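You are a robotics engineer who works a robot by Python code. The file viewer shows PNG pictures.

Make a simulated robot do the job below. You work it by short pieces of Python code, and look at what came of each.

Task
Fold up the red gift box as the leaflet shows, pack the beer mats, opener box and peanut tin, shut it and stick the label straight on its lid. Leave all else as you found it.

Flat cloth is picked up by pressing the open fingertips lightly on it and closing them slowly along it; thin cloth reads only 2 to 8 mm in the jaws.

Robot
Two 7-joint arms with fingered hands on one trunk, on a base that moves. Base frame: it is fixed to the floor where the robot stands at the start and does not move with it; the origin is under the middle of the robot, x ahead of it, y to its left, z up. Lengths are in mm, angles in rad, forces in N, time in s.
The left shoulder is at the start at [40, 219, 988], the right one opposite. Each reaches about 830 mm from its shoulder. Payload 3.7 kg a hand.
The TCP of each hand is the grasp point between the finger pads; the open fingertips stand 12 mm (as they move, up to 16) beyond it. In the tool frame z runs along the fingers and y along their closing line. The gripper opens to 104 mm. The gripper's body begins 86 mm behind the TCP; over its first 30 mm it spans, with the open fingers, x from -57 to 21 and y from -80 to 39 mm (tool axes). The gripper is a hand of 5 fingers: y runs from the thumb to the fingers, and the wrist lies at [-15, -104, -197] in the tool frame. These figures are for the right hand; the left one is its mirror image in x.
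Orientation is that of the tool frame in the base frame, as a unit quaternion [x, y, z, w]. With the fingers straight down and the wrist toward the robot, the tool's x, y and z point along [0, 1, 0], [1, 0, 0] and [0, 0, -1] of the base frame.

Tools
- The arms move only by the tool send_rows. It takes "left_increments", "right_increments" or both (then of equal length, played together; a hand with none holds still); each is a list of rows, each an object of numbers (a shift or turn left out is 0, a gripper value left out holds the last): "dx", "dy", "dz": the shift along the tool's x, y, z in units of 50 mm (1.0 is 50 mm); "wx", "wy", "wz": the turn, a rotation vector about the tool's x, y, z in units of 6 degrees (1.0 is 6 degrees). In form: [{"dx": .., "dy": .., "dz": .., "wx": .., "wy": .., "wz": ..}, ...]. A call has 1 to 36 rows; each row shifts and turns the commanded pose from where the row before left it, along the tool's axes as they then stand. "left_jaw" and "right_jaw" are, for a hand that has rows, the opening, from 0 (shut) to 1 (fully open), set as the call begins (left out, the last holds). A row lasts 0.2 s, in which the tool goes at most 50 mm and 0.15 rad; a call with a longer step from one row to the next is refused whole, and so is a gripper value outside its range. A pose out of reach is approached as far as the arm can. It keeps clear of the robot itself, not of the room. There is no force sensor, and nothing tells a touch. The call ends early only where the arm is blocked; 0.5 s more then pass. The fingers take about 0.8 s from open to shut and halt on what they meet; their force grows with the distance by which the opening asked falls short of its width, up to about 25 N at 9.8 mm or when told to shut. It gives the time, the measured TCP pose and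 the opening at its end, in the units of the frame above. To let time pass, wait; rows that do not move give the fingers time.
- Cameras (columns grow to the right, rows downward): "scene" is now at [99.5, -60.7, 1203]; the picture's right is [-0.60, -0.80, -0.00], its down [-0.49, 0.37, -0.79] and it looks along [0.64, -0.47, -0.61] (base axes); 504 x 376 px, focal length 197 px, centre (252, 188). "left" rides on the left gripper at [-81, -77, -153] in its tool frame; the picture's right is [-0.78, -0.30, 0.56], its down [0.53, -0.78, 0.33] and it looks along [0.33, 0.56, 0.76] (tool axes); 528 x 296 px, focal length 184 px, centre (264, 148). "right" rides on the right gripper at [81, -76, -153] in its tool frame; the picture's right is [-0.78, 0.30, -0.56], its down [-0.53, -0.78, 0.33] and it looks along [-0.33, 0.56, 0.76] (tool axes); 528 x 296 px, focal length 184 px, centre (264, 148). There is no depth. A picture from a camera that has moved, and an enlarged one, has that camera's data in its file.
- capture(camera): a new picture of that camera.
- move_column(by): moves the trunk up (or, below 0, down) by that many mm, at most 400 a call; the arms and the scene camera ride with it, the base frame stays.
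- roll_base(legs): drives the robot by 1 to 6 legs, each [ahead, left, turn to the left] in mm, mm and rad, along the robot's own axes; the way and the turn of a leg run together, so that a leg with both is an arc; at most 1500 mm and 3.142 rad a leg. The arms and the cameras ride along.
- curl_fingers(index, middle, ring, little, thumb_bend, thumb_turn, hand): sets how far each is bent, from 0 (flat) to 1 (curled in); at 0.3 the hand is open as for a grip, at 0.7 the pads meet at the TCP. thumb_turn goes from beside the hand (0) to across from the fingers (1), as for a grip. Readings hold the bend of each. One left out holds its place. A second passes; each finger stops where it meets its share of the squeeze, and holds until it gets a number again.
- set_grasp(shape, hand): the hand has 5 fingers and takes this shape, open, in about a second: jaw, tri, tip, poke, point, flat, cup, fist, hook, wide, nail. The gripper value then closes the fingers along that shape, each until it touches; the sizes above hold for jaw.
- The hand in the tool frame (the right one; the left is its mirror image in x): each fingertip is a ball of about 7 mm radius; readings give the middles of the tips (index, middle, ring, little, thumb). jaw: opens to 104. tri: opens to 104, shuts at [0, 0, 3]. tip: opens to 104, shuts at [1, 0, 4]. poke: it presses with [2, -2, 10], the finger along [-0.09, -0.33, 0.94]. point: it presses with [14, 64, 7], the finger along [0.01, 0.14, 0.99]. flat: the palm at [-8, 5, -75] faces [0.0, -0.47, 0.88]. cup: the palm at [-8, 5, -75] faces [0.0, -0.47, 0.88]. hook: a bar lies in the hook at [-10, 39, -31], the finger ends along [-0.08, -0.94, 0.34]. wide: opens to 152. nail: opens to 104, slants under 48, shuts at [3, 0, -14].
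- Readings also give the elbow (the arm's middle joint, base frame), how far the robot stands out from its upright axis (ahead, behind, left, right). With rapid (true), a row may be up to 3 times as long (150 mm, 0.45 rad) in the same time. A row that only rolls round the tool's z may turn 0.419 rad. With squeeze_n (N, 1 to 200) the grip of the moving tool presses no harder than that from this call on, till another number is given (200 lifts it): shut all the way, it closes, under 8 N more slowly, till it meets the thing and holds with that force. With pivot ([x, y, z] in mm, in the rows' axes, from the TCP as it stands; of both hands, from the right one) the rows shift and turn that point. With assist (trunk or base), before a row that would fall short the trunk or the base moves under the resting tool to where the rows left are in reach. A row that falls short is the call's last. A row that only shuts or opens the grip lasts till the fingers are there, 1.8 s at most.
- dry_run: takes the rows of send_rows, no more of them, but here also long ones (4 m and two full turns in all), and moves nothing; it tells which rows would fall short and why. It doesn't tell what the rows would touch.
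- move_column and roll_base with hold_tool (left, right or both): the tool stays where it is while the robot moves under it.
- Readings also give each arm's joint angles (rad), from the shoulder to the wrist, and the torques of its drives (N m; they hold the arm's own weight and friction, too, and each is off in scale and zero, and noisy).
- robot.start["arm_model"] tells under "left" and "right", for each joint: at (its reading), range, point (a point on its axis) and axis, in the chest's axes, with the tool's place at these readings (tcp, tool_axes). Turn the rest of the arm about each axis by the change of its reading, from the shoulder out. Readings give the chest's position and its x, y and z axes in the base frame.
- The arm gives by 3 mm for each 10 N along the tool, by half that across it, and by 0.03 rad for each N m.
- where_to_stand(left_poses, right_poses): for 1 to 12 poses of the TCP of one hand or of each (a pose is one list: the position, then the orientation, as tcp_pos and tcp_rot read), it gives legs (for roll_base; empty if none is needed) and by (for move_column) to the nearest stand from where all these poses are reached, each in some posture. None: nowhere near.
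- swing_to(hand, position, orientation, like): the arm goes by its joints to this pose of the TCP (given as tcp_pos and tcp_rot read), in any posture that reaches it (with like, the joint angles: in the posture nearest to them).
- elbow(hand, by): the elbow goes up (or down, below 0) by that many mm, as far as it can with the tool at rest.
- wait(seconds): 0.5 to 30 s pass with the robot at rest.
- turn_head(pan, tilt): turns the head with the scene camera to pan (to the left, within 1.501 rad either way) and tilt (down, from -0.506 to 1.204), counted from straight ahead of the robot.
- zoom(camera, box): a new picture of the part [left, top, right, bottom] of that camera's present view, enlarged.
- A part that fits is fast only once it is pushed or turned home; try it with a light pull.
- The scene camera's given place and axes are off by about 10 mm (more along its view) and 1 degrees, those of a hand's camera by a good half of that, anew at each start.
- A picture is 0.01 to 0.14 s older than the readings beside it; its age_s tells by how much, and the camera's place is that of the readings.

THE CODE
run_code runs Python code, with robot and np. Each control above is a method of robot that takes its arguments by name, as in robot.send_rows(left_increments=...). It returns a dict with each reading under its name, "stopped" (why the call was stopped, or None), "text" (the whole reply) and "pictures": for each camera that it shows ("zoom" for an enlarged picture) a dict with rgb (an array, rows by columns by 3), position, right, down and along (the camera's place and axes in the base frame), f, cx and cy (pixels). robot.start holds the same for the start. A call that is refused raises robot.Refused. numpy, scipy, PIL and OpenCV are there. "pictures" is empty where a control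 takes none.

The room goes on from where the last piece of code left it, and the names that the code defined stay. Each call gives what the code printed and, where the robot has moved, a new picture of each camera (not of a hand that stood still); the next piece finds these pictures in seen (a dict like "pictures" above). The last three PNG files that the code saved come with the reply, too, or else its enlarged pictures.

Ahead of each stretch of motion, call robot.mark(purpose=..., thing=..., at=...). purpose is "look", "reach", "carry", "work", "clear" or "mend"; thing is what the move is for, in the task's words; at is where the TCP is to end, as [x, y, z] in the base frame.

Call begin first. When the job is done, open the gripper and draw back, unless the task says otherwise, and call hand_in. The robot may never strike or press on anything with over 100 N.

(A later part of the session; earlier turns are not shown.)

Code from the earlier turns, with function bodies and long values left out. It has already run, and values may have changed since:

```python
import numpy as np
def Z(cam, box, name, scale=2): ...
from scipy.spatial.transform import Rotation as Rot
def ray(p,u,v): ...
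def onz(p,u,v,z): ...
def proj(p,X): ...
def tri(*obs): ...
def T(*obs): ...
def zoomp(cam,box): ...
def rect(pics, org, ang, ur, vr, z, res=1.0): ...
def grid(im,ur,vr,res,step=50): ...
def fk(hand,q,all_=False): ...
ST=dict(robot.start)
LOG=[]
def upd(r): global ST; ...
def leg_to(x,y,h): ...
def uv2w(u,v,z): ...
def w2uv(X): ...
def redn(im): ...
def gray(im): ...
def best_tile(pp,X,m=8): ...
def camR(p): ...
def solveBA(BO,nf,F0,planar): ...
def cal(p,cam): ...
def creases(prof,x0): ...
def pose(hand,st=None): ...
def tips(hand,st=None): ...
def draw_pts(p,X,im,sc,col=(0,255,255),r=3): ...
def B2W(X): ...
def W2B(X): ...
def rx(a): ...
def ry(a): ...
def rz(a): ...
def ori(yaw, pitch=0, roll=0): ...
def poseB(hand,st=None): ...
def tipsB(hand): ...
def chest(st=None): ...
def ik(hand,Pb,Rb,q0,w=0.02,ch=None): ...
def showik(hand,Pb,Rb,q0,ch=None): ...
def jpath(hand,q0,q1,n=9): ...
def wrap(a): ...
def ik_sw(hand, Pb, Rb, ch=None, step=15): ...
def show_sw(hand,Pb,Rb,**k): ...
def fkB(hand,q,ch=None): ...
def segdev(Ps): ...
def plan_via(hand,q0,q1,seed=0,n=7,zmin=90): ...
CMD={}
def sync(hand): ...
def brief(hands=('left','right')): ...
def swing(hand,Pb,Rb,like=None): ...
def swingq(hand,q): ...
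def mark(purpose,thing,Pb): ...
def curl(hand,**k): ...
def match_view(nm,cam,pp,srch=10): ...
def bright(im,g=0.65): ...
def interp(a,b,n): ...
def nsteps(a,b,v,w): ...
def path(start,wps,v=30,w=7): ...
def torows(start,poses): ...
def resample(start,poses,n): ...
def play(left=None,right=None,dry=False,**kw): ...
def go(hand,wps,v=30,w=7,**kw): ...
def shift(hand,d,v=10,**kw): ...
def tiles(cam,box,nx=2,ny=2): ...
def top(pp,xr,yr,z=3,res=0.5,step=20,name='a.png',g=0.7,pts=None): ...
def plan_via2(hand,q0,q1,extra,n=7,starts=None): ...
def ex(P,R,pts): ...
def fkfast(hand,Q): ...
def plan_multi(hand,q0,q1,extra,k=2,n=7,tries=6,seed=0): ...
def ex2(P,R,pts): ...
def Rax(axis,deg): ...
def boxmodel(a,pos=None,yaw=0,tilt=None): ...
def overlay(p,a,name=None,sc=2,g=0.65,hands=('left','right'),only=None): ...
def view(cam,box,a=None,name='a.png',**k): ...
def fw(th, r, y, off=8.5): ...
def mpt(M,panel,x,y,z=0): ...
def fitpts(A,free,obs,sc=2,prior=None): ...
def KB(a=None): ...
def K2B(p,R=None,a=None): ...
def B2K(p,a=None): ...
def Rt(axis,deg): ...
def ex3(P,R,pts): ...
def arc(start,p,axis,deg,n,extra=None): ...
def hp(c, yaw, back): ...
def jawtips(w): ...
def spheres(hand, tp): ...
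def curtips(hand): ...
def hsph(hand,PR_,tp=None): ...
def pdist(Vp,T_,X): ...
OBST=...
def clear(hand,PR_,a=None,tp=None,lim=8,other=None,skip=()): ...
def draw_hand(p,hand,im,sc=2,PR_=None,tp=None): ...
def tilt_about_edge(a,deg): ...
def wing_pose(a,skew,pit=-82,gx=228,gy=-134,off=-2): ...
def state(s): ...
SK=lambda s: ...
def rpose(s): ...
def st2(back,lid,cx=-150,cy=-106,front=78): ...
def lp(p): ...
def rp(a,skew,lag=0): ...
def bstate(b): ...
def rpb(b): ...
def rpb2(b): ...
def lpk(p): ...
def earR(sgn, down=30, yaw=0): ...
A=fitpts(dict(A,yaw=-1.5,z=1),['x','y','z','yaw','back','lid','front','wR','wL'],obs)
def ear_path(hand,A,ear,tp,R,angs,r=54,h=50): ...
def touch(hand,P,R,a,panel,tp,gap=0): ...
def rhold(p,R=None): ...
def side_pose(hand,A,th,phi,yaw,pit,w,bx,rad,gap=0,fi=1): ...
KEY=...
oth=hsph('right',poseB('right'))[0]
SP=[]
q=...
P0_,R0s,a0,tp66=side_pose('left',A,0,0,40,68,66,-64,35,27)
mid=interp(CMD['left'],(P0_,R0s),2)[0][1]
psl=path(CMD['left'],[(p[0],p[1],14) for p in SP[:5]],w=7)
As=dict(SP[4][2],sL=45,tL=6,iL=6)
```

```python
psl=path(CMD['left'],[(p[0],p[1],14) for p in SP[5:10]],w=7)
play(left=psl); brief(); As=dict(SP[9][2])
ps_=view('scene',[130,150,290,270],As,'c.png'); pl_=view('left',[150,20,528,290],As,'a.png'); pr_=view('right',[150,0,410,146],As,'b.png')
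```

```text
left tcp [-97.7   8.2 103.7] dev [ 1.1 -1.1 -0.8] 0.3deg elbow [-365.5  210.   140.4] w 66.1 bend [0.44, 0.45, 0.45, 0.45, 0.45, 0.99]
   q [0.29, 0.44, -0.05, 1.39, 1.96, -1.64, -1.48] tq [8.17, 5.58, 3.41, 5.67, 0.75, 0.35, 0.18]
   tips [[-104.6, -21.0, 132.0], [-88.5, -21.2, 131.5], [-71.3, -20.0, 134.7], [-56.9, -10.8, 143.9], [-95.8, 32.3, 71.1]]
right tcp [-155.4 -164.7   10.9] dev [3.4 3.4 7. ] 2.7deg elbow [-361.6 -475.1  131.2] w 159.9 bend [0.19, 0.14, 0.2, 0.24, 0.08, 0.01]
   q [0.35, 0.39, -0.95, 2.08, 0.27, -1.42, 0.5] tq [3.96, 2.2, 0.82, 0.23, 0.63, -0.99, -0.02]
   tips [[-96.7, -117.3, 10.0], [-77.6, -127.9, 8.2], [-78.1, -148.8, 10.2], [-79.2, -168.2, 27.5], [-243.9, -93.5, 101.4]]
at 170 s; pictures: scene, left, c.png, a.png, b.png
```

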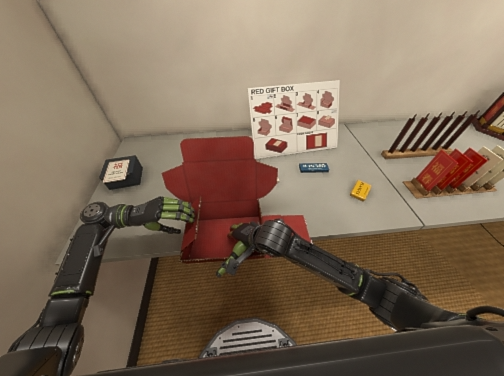

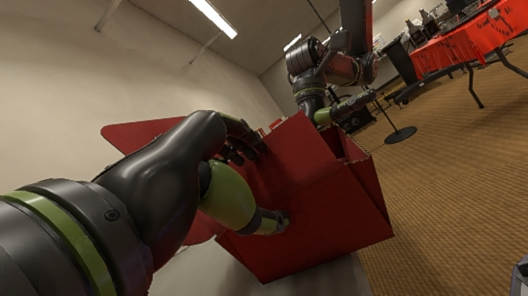

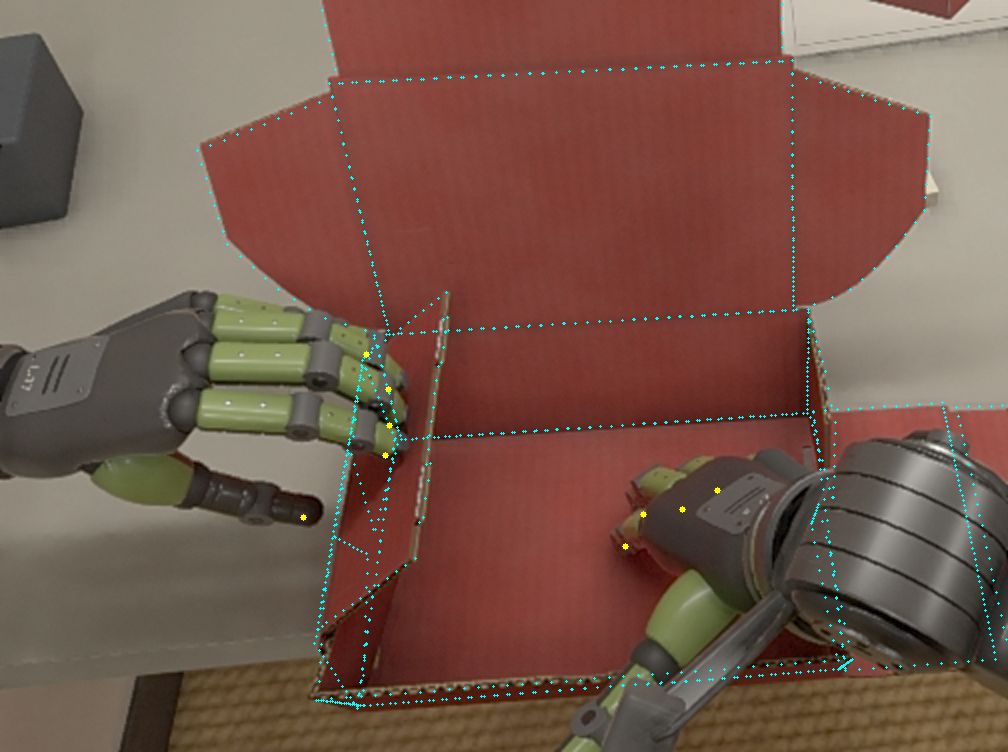

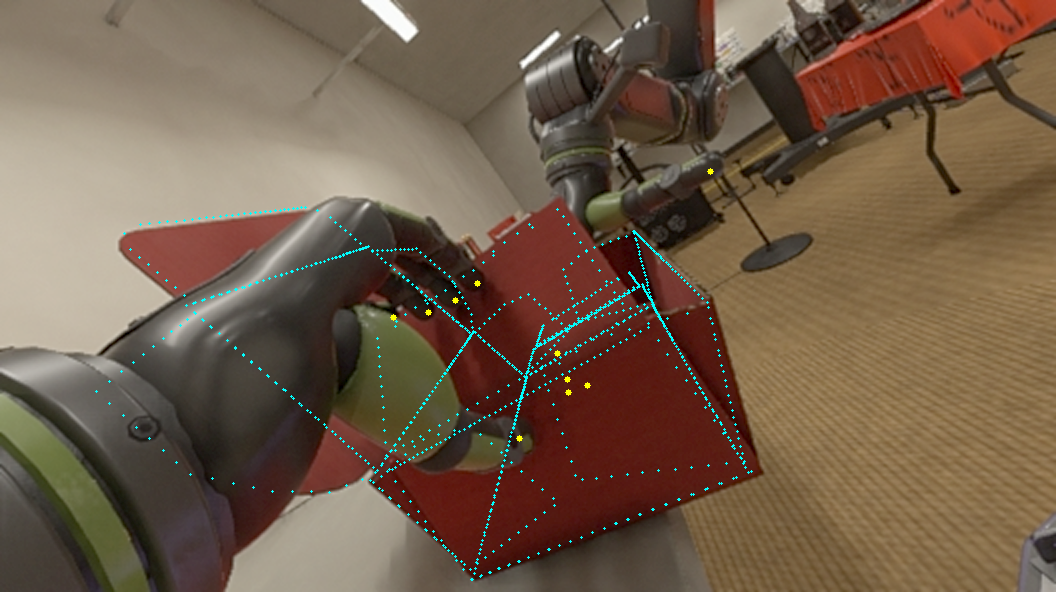

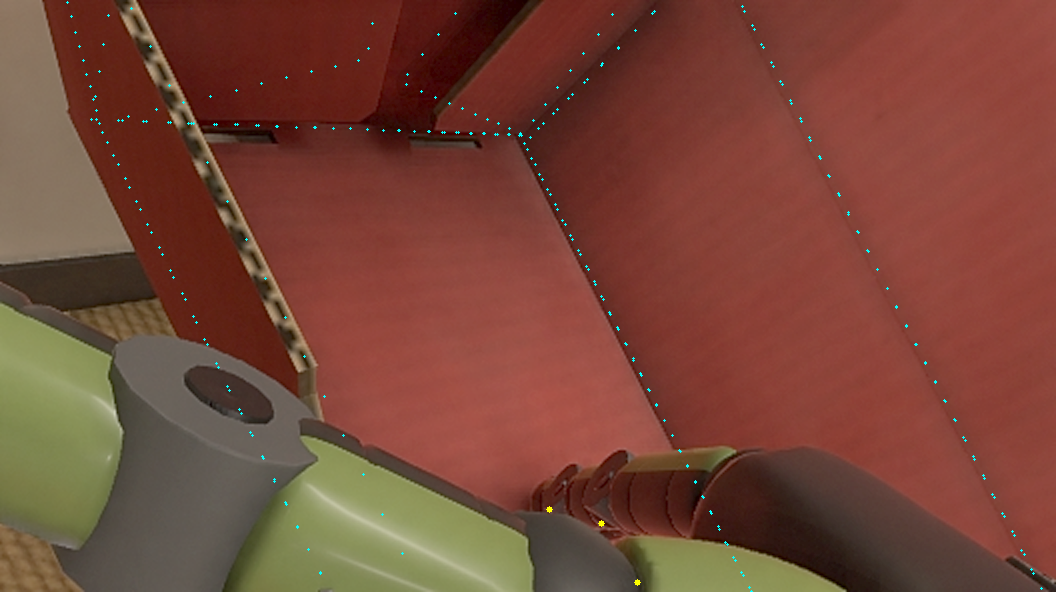

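```python
import inspect
print(OBST)
print(len(SP[10]), CMD['left'][0])
mark('work','left side wall of the gift box',SP[12][0])
r=go('left',[(s[0],s[1]) for s in SP[10:13]],v=14,w=6)
brief()
a=dict(A,sL=90,tL=52,iL=52,feL=89,beL=89)
p=view('scene',[100,100,350,300],a,'a.png')
```

```text
{'table': ((-125, -1500, -25), (600, 420, 0)), 'wall': ((-2000, 450, -800), (600, 600, 2000)), 'mats': ((112, -335, 0), (235, -222, 17)), 'opener': ((175, -575, 0), (225, -440, 22)), 'tin': ((-5, -700, 0), (100, -590, 26)), 'leaflet': ((290, -680, 0), (480, -240, 300)), 'disp': ((170, 240, 0), (310, 365, 110))}
4 [-98.8   9.3 104.5]
left tcp [-97.9  -8.6  74.8] dev [ 1.5 -1.8  6.4] 1.6deg elbow [-357.4  225.7  153. ] w 66.2 bend [0.45, 0.44, 0.45, 0.45, 0.45, 0.99]
   q [0.33, 0.51, -0.22, 1.62, 1.62, -1.51, -1.26] tq [4.35, 3.97, 1.17, 2.75, -1.79, -0.09, 0.06]
   tips [[-105.9, -46.6, 88.0], [-88.6, -47.9, 89.8], [-71.9, -47.0, 92.0], [-57.9, -42.5, 104.7], [-95.6, 26.9, 55.4]]
right tcp [-155.5 -164.2   10.8] dev [3.2 3.8 6.9] 2.5deg elbow [-358.8 -470.4  132.6] w 159.6 bend [0.21, 0.15, 0.2, 0.24, 0.08, 0.01]
   q [0.35, 0.39, -0.95, 2.08, 0.27, -1.42, 0.5] tq [3.89, 1.82, 0.64, 0.68, 0.83, -1.22, -0.04]
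   tips [[-98.5, -117.5, 9.8], [-77.8, -127.4, 7.8], [-78.3, -148.4, 9.9], [-79.3, -167.7, 27.2], [-243.9, -92.9, 101.5]]
at 171 s; pictures: scene, left, a.png
```

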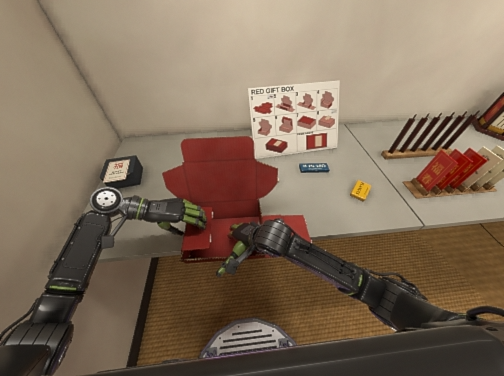

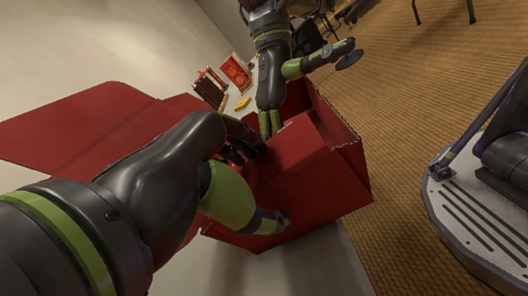

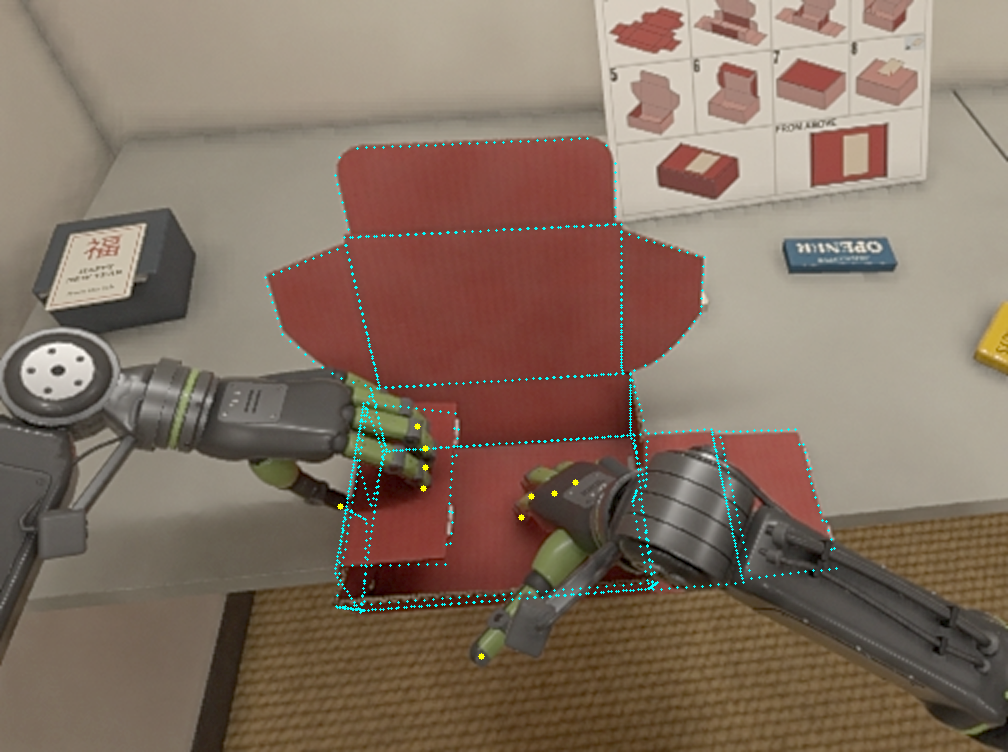

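```python
p=view('scene',[150,180,260,280],None,'a.png')
pl=view('left',[150,80,420,280],None,'b.png')
for t_,i_ in [(45,45),(52,52),(70,20),(90,0)]:
    a=dict(A,sL=90,tL=t_,iL=i_,feL=89,beL=89)
    print(t_,i_,clear('left',poseB('left'),a,lim=10))
for s in SP[12:]:
    print(np.round(s[0]),clear('left',(s[0],s[1]),s[2],s[3],lim=8,other=hsph('right',poseB('right'))[0]))
a=dict(A,sL=90,tL=45,iL=45,feL=89,beL=89)
overlay(p,a,'a.png'); overlay(pl,a,'b.png')
```

```text
45 45 {'feL:thumb_tip': 9, 'sL:thumb_tip': 4, 'iL:index': 7, 'iL:middle': 9, 'iL:ring_tip': -1, 'iL:index_tip': -5, 'iL:middle_tip': -3}
52 52 {'feL:thumb_tip': 9, 'sL:thumb_tip': 4, 'iL:index_tip': 9}
70 20 {'feL:thumb_tip': 9, 'sL:thumb_tip': 4, 'iL:index': 10, 'iL:ring_tip': 2, 'iL:index_tip': -2, 'iL:middle_tip': 0}
90 0 {'feL:thumb_tip': 9, 'sL:thumb_tip': 4, 'iL:ring_tip': 4, 'iL:index_tip': 1, 'iL:middle_tip': 2}
[-99.  -7.  68.] {'feL:thumb_tip': 7, 'sL:thumb_tip': 4, 'iL:ring_tip': 4, 'iL:index_tip': 0, 'iL:middle_tip': 0}
[-99.  -7.  60.] {'feL:thumb_tip': 6, 'sL:thumb_tip': 4, 'iL:ring_tip': 3, 'iL:index_tip': 0, 'iL:middle_tip': 0}
[-99.  -1.  42.] {'feL:thumb_tip': 4, 'sL:thumb_tip': 2, 'sL:thumb': 7, 'iL:ring_tip': 2, 'iL:index_tip': 0, 'iL:middle_tip': 0}
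[-99.  11.  29.] {'feL:thumb_tip': 4, 'feL:index_tip': 5, 'beL:ring_tip': 6, 'beL:little_tip': 7, 'beL:middle_tip': 7, 'sL:thumb_tip': 1, 'sL:index_tip': 8, 'sL:middle_tip': 8, 'sL:thumb': 6, 'iL:ring_tip': 1, 'iL:little_tip': 2, 'iL:index_tip': 0, 'iL:middle_tip': 0}
at 171 s; pictures: a.png, b.png
```

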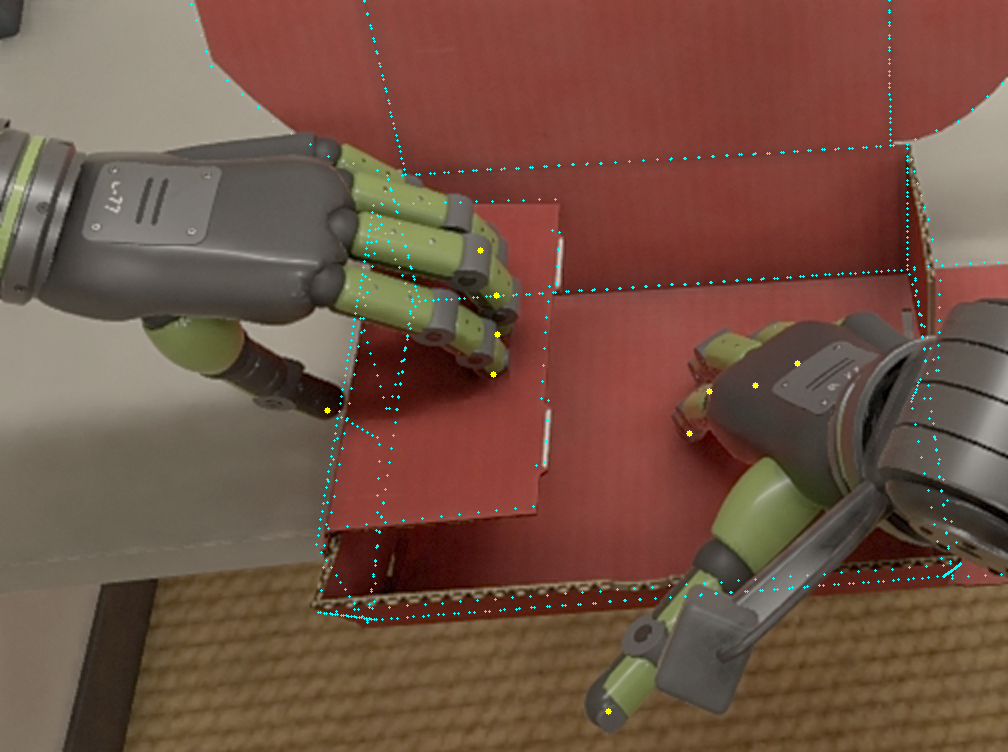

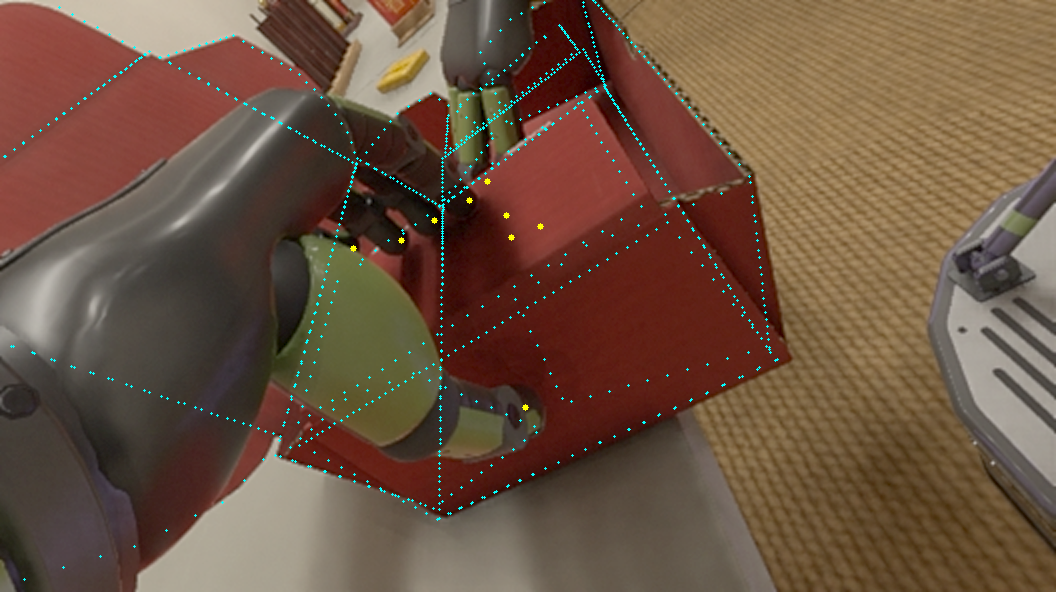

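```python
mark('work','left inner side wall of the gift box',SP[14][0])
r=go('left',[(SP[13][0],SP[13][1])],v=12,w=5,left_jaw=0.55)
brief(('left',))
r=go('left',[(SP[14][0],SP[14][1])],v=7,w=3,left_jaw=0.365)
brief()
a=dict(A,sL=90,tL=75,iL=75,feL=89,beL=89)
p=view('scene',[150,180,260,280],a,'a.png')
pl=view('left',[150,80,420,280],a,'b.png')
```

```text
left tcp [-96.7  -7.9  77.8] dev [ 2.7 -1.4 17.9] 3.2deg elbow [-351.2  229.4  157.4] w 56.1 bend [0.46, 0.45, 0.47, 0.48, 0.52, 1.0]
   q [0.36, 0.53, -0.26, 1.67, 1.55, -1.51, -1.2] tq [-0.74, 5.26, -1.93, -0.8, -5.43, -1.18, -0.21]
   tips [[-103.6, -45.1, 88.5], [-87.3, -46.7, 90.2], [-70.7, -44.0, 89.7], [-56.5, -41.1, 103.2], [-95.3, 19.1, 64.7]]
STOPPED: stopped in row 3 (left hand): the arm was blocked; the commanded pose is now the measured one
time: 173.1
left_tcp_pos: [509.3, -179.5, 861.5]
left_tcp_rot: [0.968, -0.19, -0.015, 0.164]
left_width: 52.5
left_shape: jaw
left_bend: [0.51, 0.5, 0.55, 0.55, 0.48, 1.0]
left_fingertips: [[-6.4, 31.4, 4.5], [9.6, 33.1, 4.1], [27.7, 26.8, 0.9], [42.6, 29.2, -11.6], [-0.4, -36.1, 2.7]]
left_joint angles: [0.37, 0.532, -0.276, 1.696, 1.538, -1.513, -1.173]
left_joint torques: [7.14, 7.31, 3.2, 3.08, -1.52, 0.17, 0.12]
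left_elbow: [345.4, 134.0, 936.7]
right_tcp_pos: [404.0, -302.9, 793.2]
right_tcp_rot: [0.62, 0.784, -0.023, -0.017]
right_width: 157.5
right_shape: fingers
right_bend: [0.25, 0.1
left tcp [-92.2 -12.5  81.5] dev [  6.9 -11.7  40. ] 11.0deg elbow [-350.7  229.1  156.7] w 52.5 bend [0.51, 0.5, 0.55, 0.55, 0.48, 1.0]
   q [0.37, 0.53, -0.28, 1.7, 1.54, -1.51, -1.17] tq [7.14, 7.31, 3.2, 3.08, -1.52, 0.17, 0.12]
   tips [[-100.2, -43.3, 87.2], [-84.3, -45.5, 88.6], [-66.0, -39.3, 90.2], [-51.4, -38.2, 103.3], [-90.6, 20.8, 67.3]]
right tcp [-150.7 -163.8   13.2] dev [8.  4.3 9.3] 3.7deg elbow [-359.  -471.2  133.8] w 157.5 bend [0.25, 0.18, 0.2, 0.24, 0.08, 0.01]
   q [0.35, 0.4, -0.94, 2.08, 0.26, -1.4, 0.5] tq [5.59, 1.34, 1.89, 2.58, 0.26, -0.65, -0.03]
   tips [[-99.3, -121.8, 10.0], [-78.6, -128.5, 9.3], [-73.4, -148.3, 13.9], [-74.8, -167.8, 31.0], [-240.4, -93.0, 103.0]]
at 173 s; pictures: scene, right, left, a.png, b.png
```

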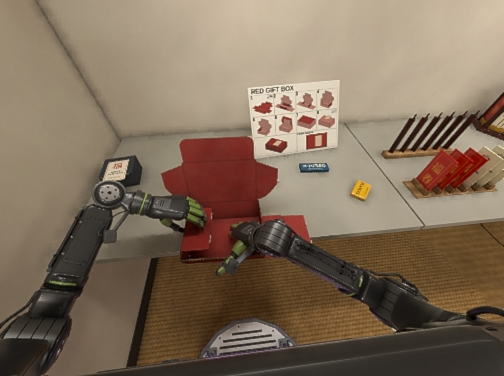

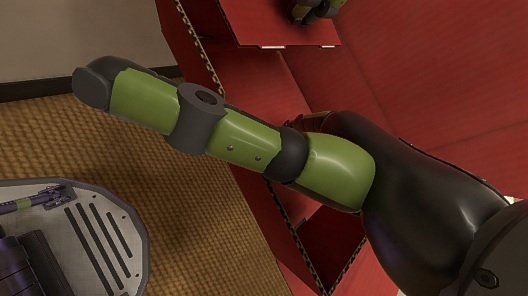

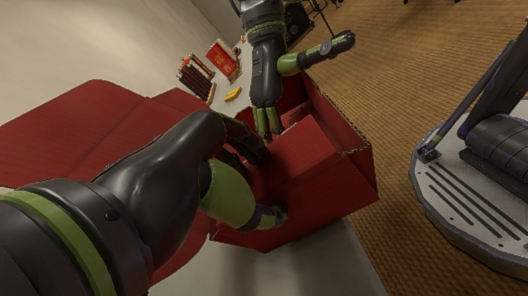

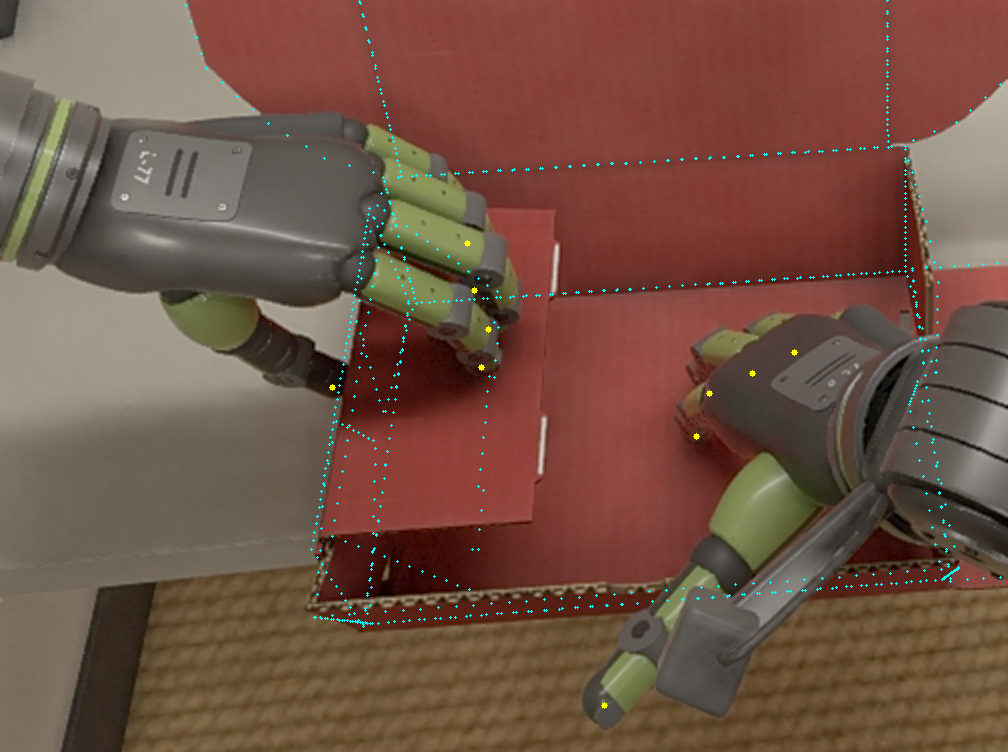

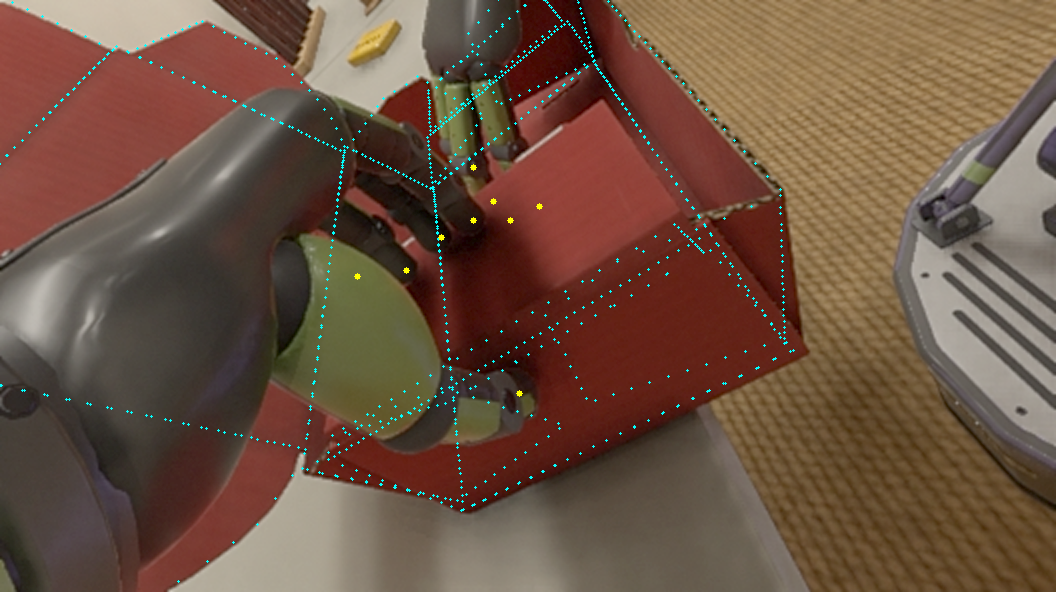

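```python
sync('left')
a=dict(A,sL=90,tL=45,iL=45,feL=89,beL=89)
pr=view('right',[140,0,400,146],None,'a.png',g=0.5)
p=view('scene',[172,225,222,268],None,'b.png',g=0.5)
pl=view('left',[290,110,400,200],None,'c.png',g=0.5)
```

```text
at 173 s; pictures: a.png, b.png, c.png
```

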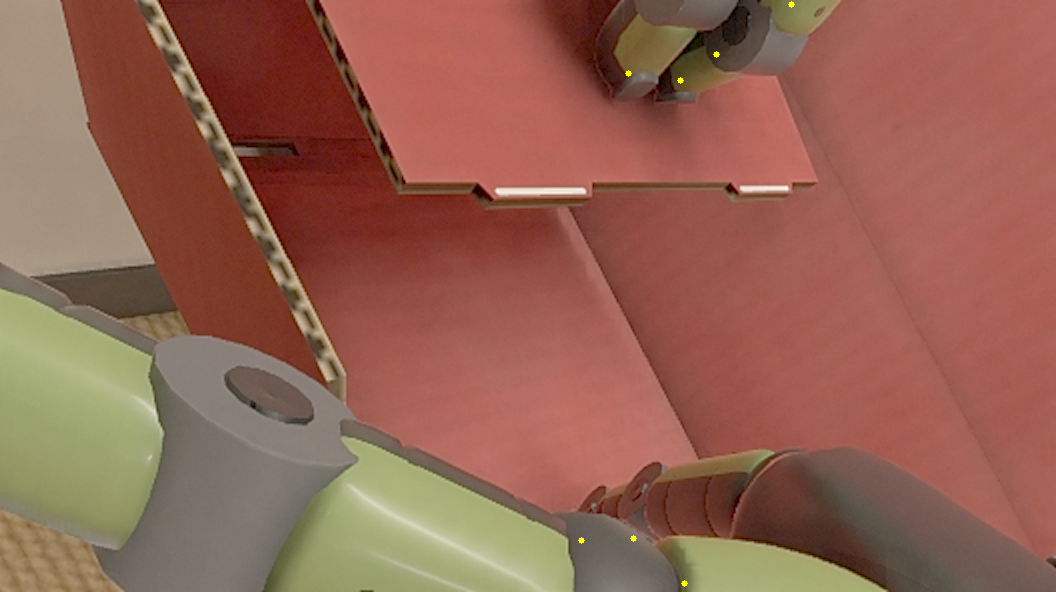

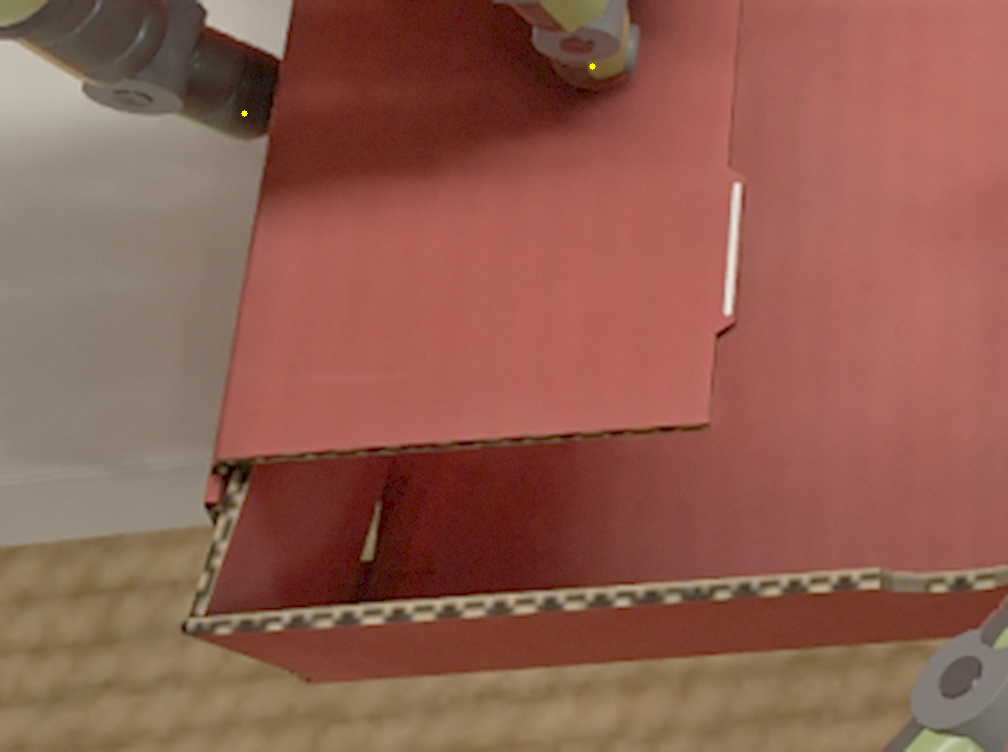

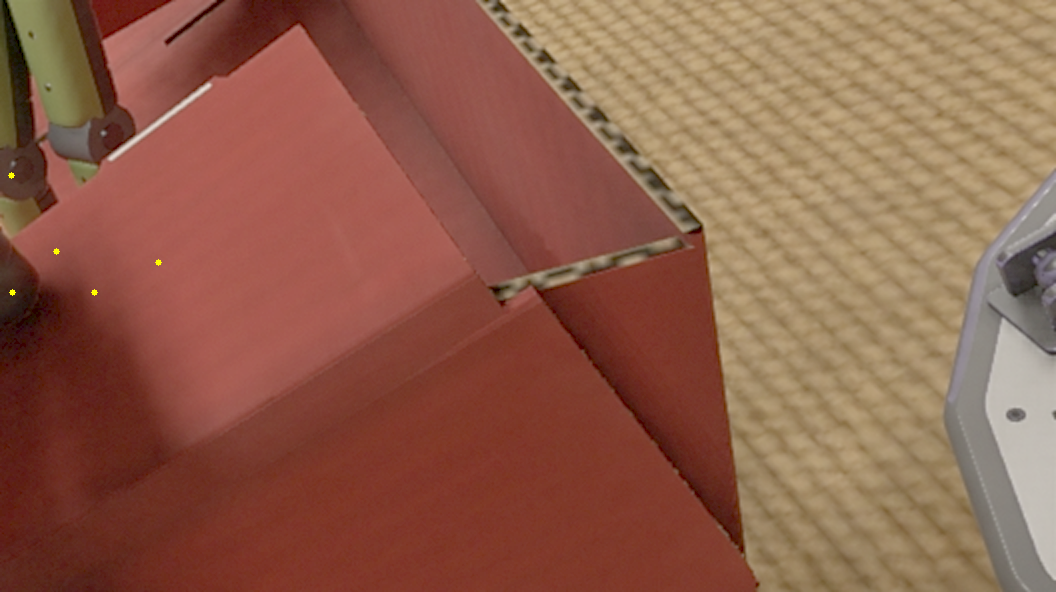

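```python
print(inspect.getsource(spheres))
print(type(LOG),len(LOG))
print(type(LOG[0]), list(LOG[0].keys()) if isinstance(LOG[0],dict) else LOG[0])
rows=set()
for L in LOG:
    for h in ('left','right'):
        if h+'_bend' in L and h+'_fingertips' in L:
            b=L[h+'_bend']; t=np.array(L[h+'_fingertips'],float)
            if h=='left': t=t*[-1,1,1]
            rows.add((L.get(h+'_shape'),tuple(b),tuple(map(tuple,t.round(0)))))
seen_=set()
for s,b,t in sorted(rows,key=lambda r:r[1][1]):
    k=(round(b[1],2),round(b[4],1),round(b[5],1))
    if k in seen_ or b[1]>0.36: continue
    seen_.add(k); print(s,b,t)
```

```text
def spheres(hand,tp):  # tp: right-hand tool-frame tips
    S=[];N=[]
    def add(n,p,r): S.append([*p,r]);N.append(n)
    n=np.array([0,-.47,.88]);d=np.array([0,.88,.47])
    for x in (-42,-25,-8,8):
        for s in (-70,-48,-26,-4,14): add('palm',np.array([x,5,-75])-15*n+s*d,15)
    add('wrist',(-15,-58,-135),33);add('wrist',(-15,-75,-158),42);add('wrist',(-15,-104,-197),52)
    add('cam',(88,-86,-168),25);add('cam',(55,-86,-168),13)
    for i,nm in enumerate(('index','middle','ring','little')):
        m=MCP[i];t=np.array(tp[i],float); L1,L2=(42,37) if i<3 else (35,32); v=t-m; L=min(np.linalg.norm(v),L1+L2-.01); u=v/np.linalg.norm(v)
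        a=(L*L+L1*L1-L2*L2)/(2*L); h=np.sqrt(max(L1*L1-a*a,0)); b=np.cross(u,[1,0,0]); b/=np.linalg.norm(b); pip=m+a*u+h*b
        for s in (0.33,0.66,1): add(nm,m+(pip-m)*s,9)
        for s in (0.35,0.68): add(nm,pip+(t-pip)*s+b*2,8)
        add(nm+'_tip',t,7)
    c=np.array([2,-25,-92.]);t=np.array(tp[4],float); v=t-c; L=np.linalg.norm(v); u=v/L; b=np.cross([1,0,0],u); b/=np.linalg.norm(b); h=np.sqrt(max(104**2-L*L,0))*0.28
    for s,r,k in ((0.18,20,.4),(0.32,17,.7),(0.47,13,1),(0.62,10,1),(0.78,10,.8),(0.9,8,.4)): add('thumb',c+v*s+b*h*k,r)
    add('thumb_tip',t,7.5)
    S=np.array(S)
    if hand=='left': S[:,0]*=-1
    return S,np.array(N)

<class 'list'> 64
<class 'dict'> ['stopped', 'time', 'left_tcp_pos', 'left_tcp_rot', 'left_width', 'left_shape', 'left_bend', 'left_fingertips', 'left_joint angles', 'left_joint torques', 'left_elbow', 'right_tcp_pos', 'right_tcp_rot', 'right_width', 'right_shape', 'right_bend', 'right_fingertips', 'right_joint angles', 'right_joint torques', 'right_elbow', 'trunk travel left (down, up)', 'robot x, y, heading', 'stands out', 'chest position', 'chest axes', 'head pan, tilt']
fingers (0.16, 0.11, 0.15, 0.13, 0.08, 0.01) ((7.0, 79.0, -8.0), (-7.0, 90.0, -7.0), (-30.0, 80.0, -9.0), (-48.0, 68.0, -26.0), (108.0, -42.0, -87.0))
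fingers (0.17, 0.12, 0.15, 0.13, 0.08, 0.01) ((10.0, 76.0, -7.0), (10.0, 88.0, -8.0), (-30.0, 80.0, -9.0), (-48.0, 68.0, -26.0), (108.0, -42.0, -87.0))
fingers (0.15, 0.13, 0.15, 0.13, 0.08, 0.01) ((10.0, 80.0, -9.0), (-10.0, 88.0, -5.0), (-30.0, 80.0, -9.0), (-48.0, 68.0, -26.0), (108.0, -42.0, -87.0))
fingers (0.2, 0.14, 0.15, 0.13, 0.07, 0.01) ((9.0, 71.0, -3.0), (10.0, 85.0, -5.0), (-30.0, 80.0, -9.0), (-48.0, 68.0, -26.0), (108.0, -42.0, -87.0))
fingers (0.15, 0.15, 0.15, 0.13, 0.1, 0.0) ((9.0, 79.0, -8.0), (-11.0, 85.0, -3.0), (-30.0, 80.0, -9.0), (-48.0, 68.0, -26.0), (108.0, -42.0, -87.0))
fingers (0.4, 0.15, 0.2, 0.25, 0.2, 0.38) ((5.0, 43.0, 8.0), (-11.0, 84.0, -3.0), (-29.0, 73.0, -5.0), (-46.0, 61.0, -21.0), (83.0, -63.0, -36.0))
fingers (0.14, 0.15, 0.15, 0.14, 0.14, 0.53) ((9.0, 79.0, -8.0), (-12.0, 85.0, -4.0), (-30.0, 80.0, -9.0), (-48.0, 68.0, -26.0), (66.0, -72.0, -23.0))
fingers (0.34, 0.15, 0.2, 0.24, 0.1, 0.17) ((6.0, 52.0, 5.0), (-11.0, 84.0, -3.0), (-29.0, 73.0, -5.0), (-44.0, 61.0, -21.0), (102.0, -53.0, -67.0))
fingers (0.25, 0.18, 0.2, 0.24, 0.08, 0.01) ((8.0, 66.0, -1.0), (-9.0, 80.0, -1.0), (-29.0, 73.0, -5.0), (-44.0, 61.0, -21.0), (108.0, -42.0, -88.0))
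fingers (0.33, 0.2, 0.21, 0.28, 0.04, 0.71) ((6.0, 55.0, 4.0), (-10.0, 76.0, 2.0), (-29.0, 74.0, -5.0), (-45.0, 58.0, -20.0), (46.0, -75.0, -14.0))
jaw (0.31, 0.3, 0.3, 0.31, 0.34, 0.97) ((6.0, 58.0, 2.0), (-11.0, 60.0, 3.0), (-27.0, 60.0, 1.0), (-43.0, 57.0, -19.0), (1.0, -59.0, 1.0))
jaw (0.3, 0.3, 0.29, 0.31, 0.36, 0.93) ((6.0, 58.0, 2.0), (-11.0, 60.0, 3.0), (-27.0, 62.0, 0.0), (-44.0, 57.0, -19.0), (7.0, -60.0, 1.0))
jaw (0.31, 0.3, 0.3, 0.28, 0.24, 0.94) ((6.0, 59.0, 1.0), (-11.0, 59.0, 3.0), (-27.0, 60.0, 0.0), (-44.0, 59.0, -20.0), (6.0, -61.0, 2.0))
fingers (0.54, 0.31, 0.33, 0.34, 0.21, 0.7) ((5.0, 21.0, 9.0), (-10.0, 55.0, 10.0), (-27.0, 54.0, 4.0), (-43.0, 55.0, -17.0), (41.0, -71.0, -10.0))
at 173 s; pictures: none, as the robot has not moved
```

```python
a=dict(A,sL=90,tL=20,iL=70,feL=89,beL=89)
p1=view('scene',[155,125,325,275],a,'a.png')
p2=view('scene',[232,180,292,240],a,'b.png',g=0.55)
pr=view('right',[200,130,460,296],a,'c.png',g=0.55)
```

```text
at 173 s; pictures: a.png, b.png, c.png
```

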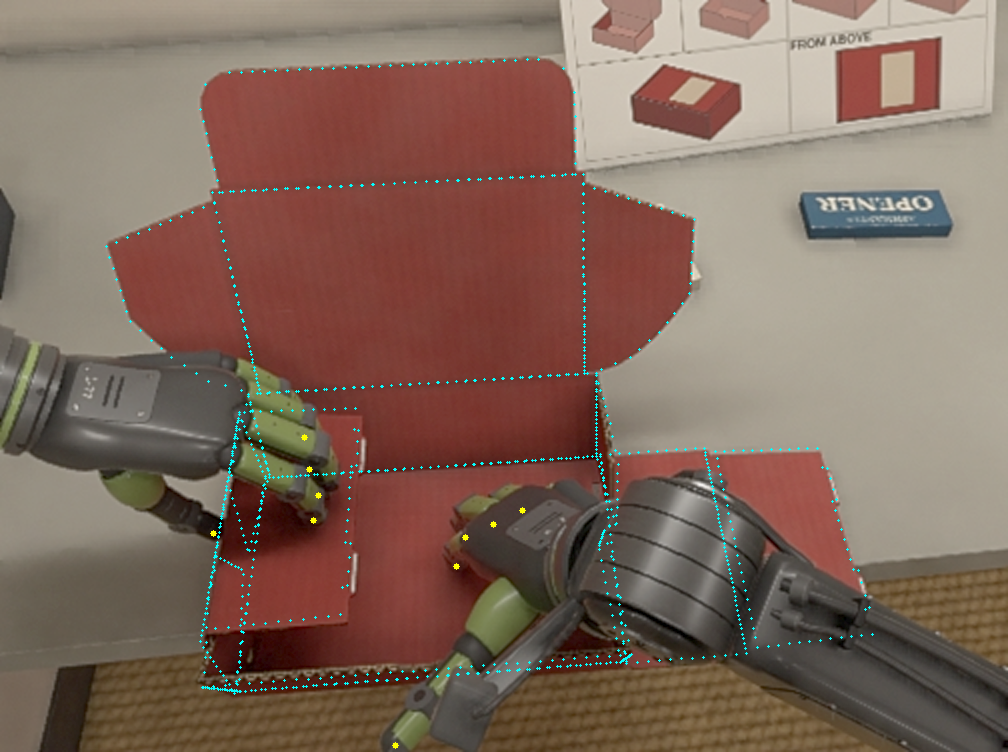

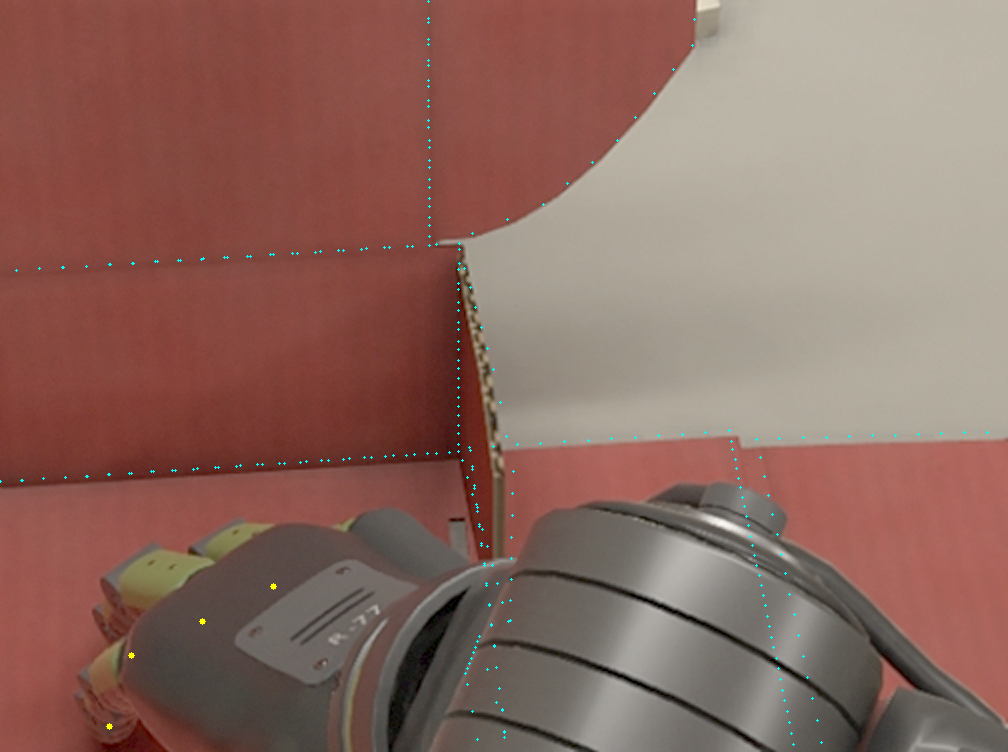

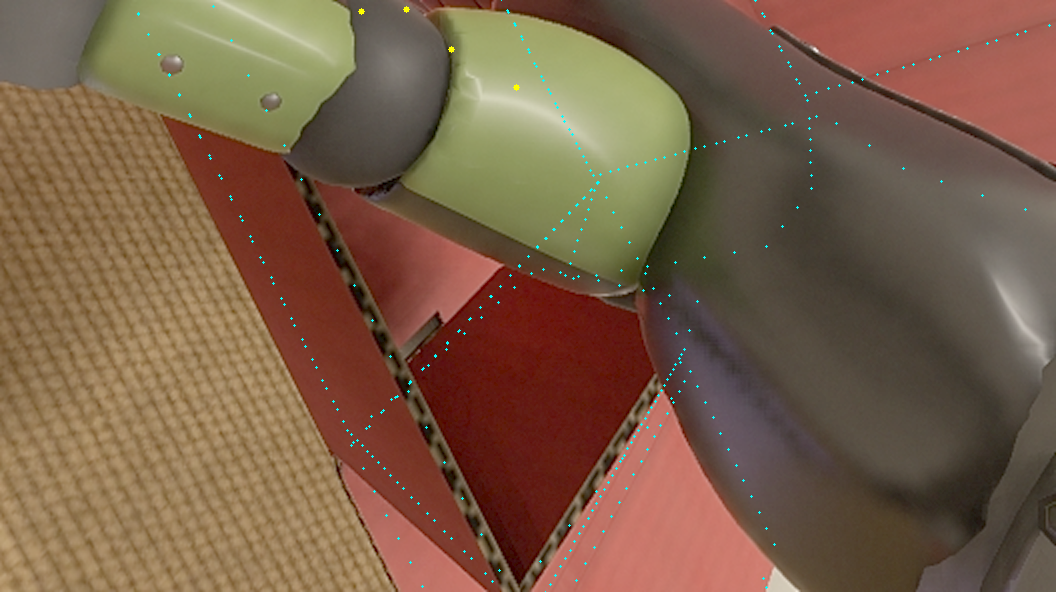

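```python
A.update(x=-93.5,beR=87)
sync('left')
pre=K2B((-32,-101,104),ori(0,10),A)
mark('mend','front and back walls of the gift box',pre[0])
P0,R0=CMD['right']
wr=path(CMD['right'],[(P0+[0,0,45],R0,25),(P0+[10,-8,98],R0@Rot.from_rotvec(Rot.from_matrix(R0.T@pre[1]).as_rotvec()*0.3).as_matrix(),30),pre],v=20,w=7)
a=dict(A,sL=90,tL=20,iL=70,feL=89,beL=89)
oth=hsph('left',poseB('left'))[0]
for q in wr: print(q[0].round(),clear('right',q,a,lim=8,other=oth))
wl=path(CMD['left'],[(SP[12][0]+[-1,0,0],SP[12][1])],v=8,w=3)
print(len(wl),len(wr))
play(left=wl,right=wr,dry=True)
```

```text
[-159. -168.   26.] {'base:index_tip': 7, 'base:middle_tip': 6}
[-159. -168.   49.] {}
[-154. -172.   75.] {}
[-149. -176.  102.] {}
[-144. -184.  102.] {}
[-139. -191.  103.] {}
[-134. -198.  103.] {}
[-129. -206.  104.] {}
3 8
every row is in reach
left fingertips at the last pose, as now bent (base frame): [[486.0, -194.0, 854.0], [500.0, -201.0, 855.0], [519.0, -201.0, 855.0], [534.0, -203.0, 868.0], [514.0, -137.0, 829.0]]
right fingertips at the last pose, as now bent (base frame): [[474.0, -369.0, 904.0], [481.0, -389.0, 906.0], [467.0, -405.0, 908.0], [445.0, -414.0, 921.0], [395.0, -231.0, 968.0]]
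at 173 s; pictures: scene
```

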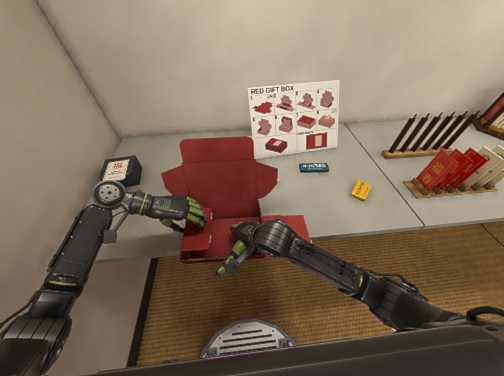

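```python
r=play(left=wl,left_jaw=0.635); brief(('left',))
r=play(right=wr)
r=upd(robot.set_grasp(shape='wide',hand='right'))
brief(); print(ST['right_fingertips'],ST['right_width'])
a=dict(A,sL=90,tL=20,iL=70,feL=89,beL=89)
p1=view('scene',[165,165,305,275],a,'a.png')
pr=view('right',[100,30,460,296],a,'c.png',g=0.55)
```

```text
left tcp [-97.8  -3.7  70.2] dev [2.5 3.1 1.8] 0.9deg elbow [-362.7  228.9  153.2] w 72.6 bend [0.42, 0.4, 0.44, 0.46, 0.43, 0.99]
   q [0.31, 0.53, -0.22, 1.64, 1.61, -1.5, -1.24] tq [4.28, 6.15, 0.94, 2.7, -1.54, -1.6, 0.15]
   tips [[-103.5, -45.0, 83.8], [-86.3, -48.1, 85.6], [-71.1, -42.2, 87.1], [-56.5, -34.7, 95.6], [-96.8, 33.6, 50.5]]
left tcp [-101.3   -6.    73.4] dev [-0.9  0.8  5. ] 0.5deg elbow [-364.7  230.2  152.4] w 67.9 bend [0.45, 0.44, 0.44, 0.46, 0.44, 0.99]
   q [0.32, 0.53, -0.23, 1.64, 1.62, -1.5, -1.25] tq [3.67, 9.03, 1.87, 1.89, -2.7, -1.45, 0.18]
   tips [[-108.9, -44.5, 86.4], [-91.3, -45.1, 86.4], [-75.0, -44.7, 90.4], [-60.9, -38.8, 99.8], [-99.9, 31.3, 53.6]]
right tcp [-127.2 -206.5  110.1] dev [ 1.9 -0.5  6.1] 2.4deg elbow [-363.5 -451.5  122.7] w 150.7 bend [0.15, 0.16, 0.14, 0.03, 0.0, 1.0]
   q [0.33, 0.33, -0.93, 2.33, -0.25, -1.76, 0.94] tq [7.07, -0.37, 2.8, 4.74, -0.61, 0.48, -0.04]
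   tips [[-50.0, -204.1, 141.2], [-48.7, -220.6, 140.4], [-50.2, -236.0, 141.5], [-62.9, -254.7, 158.0], [-212.1, -194.2, 106.7]]
[[5.8, 81.9, -14.3], [-10.7, 83.6, -13.5], [-26.1, 83.0, -15.1], [-44.9, 74.7, -34.1], [9.3, -84.1, -14.2]] 150.7
at 178 s; pictures: scene, right, left, a.png, c.png
```

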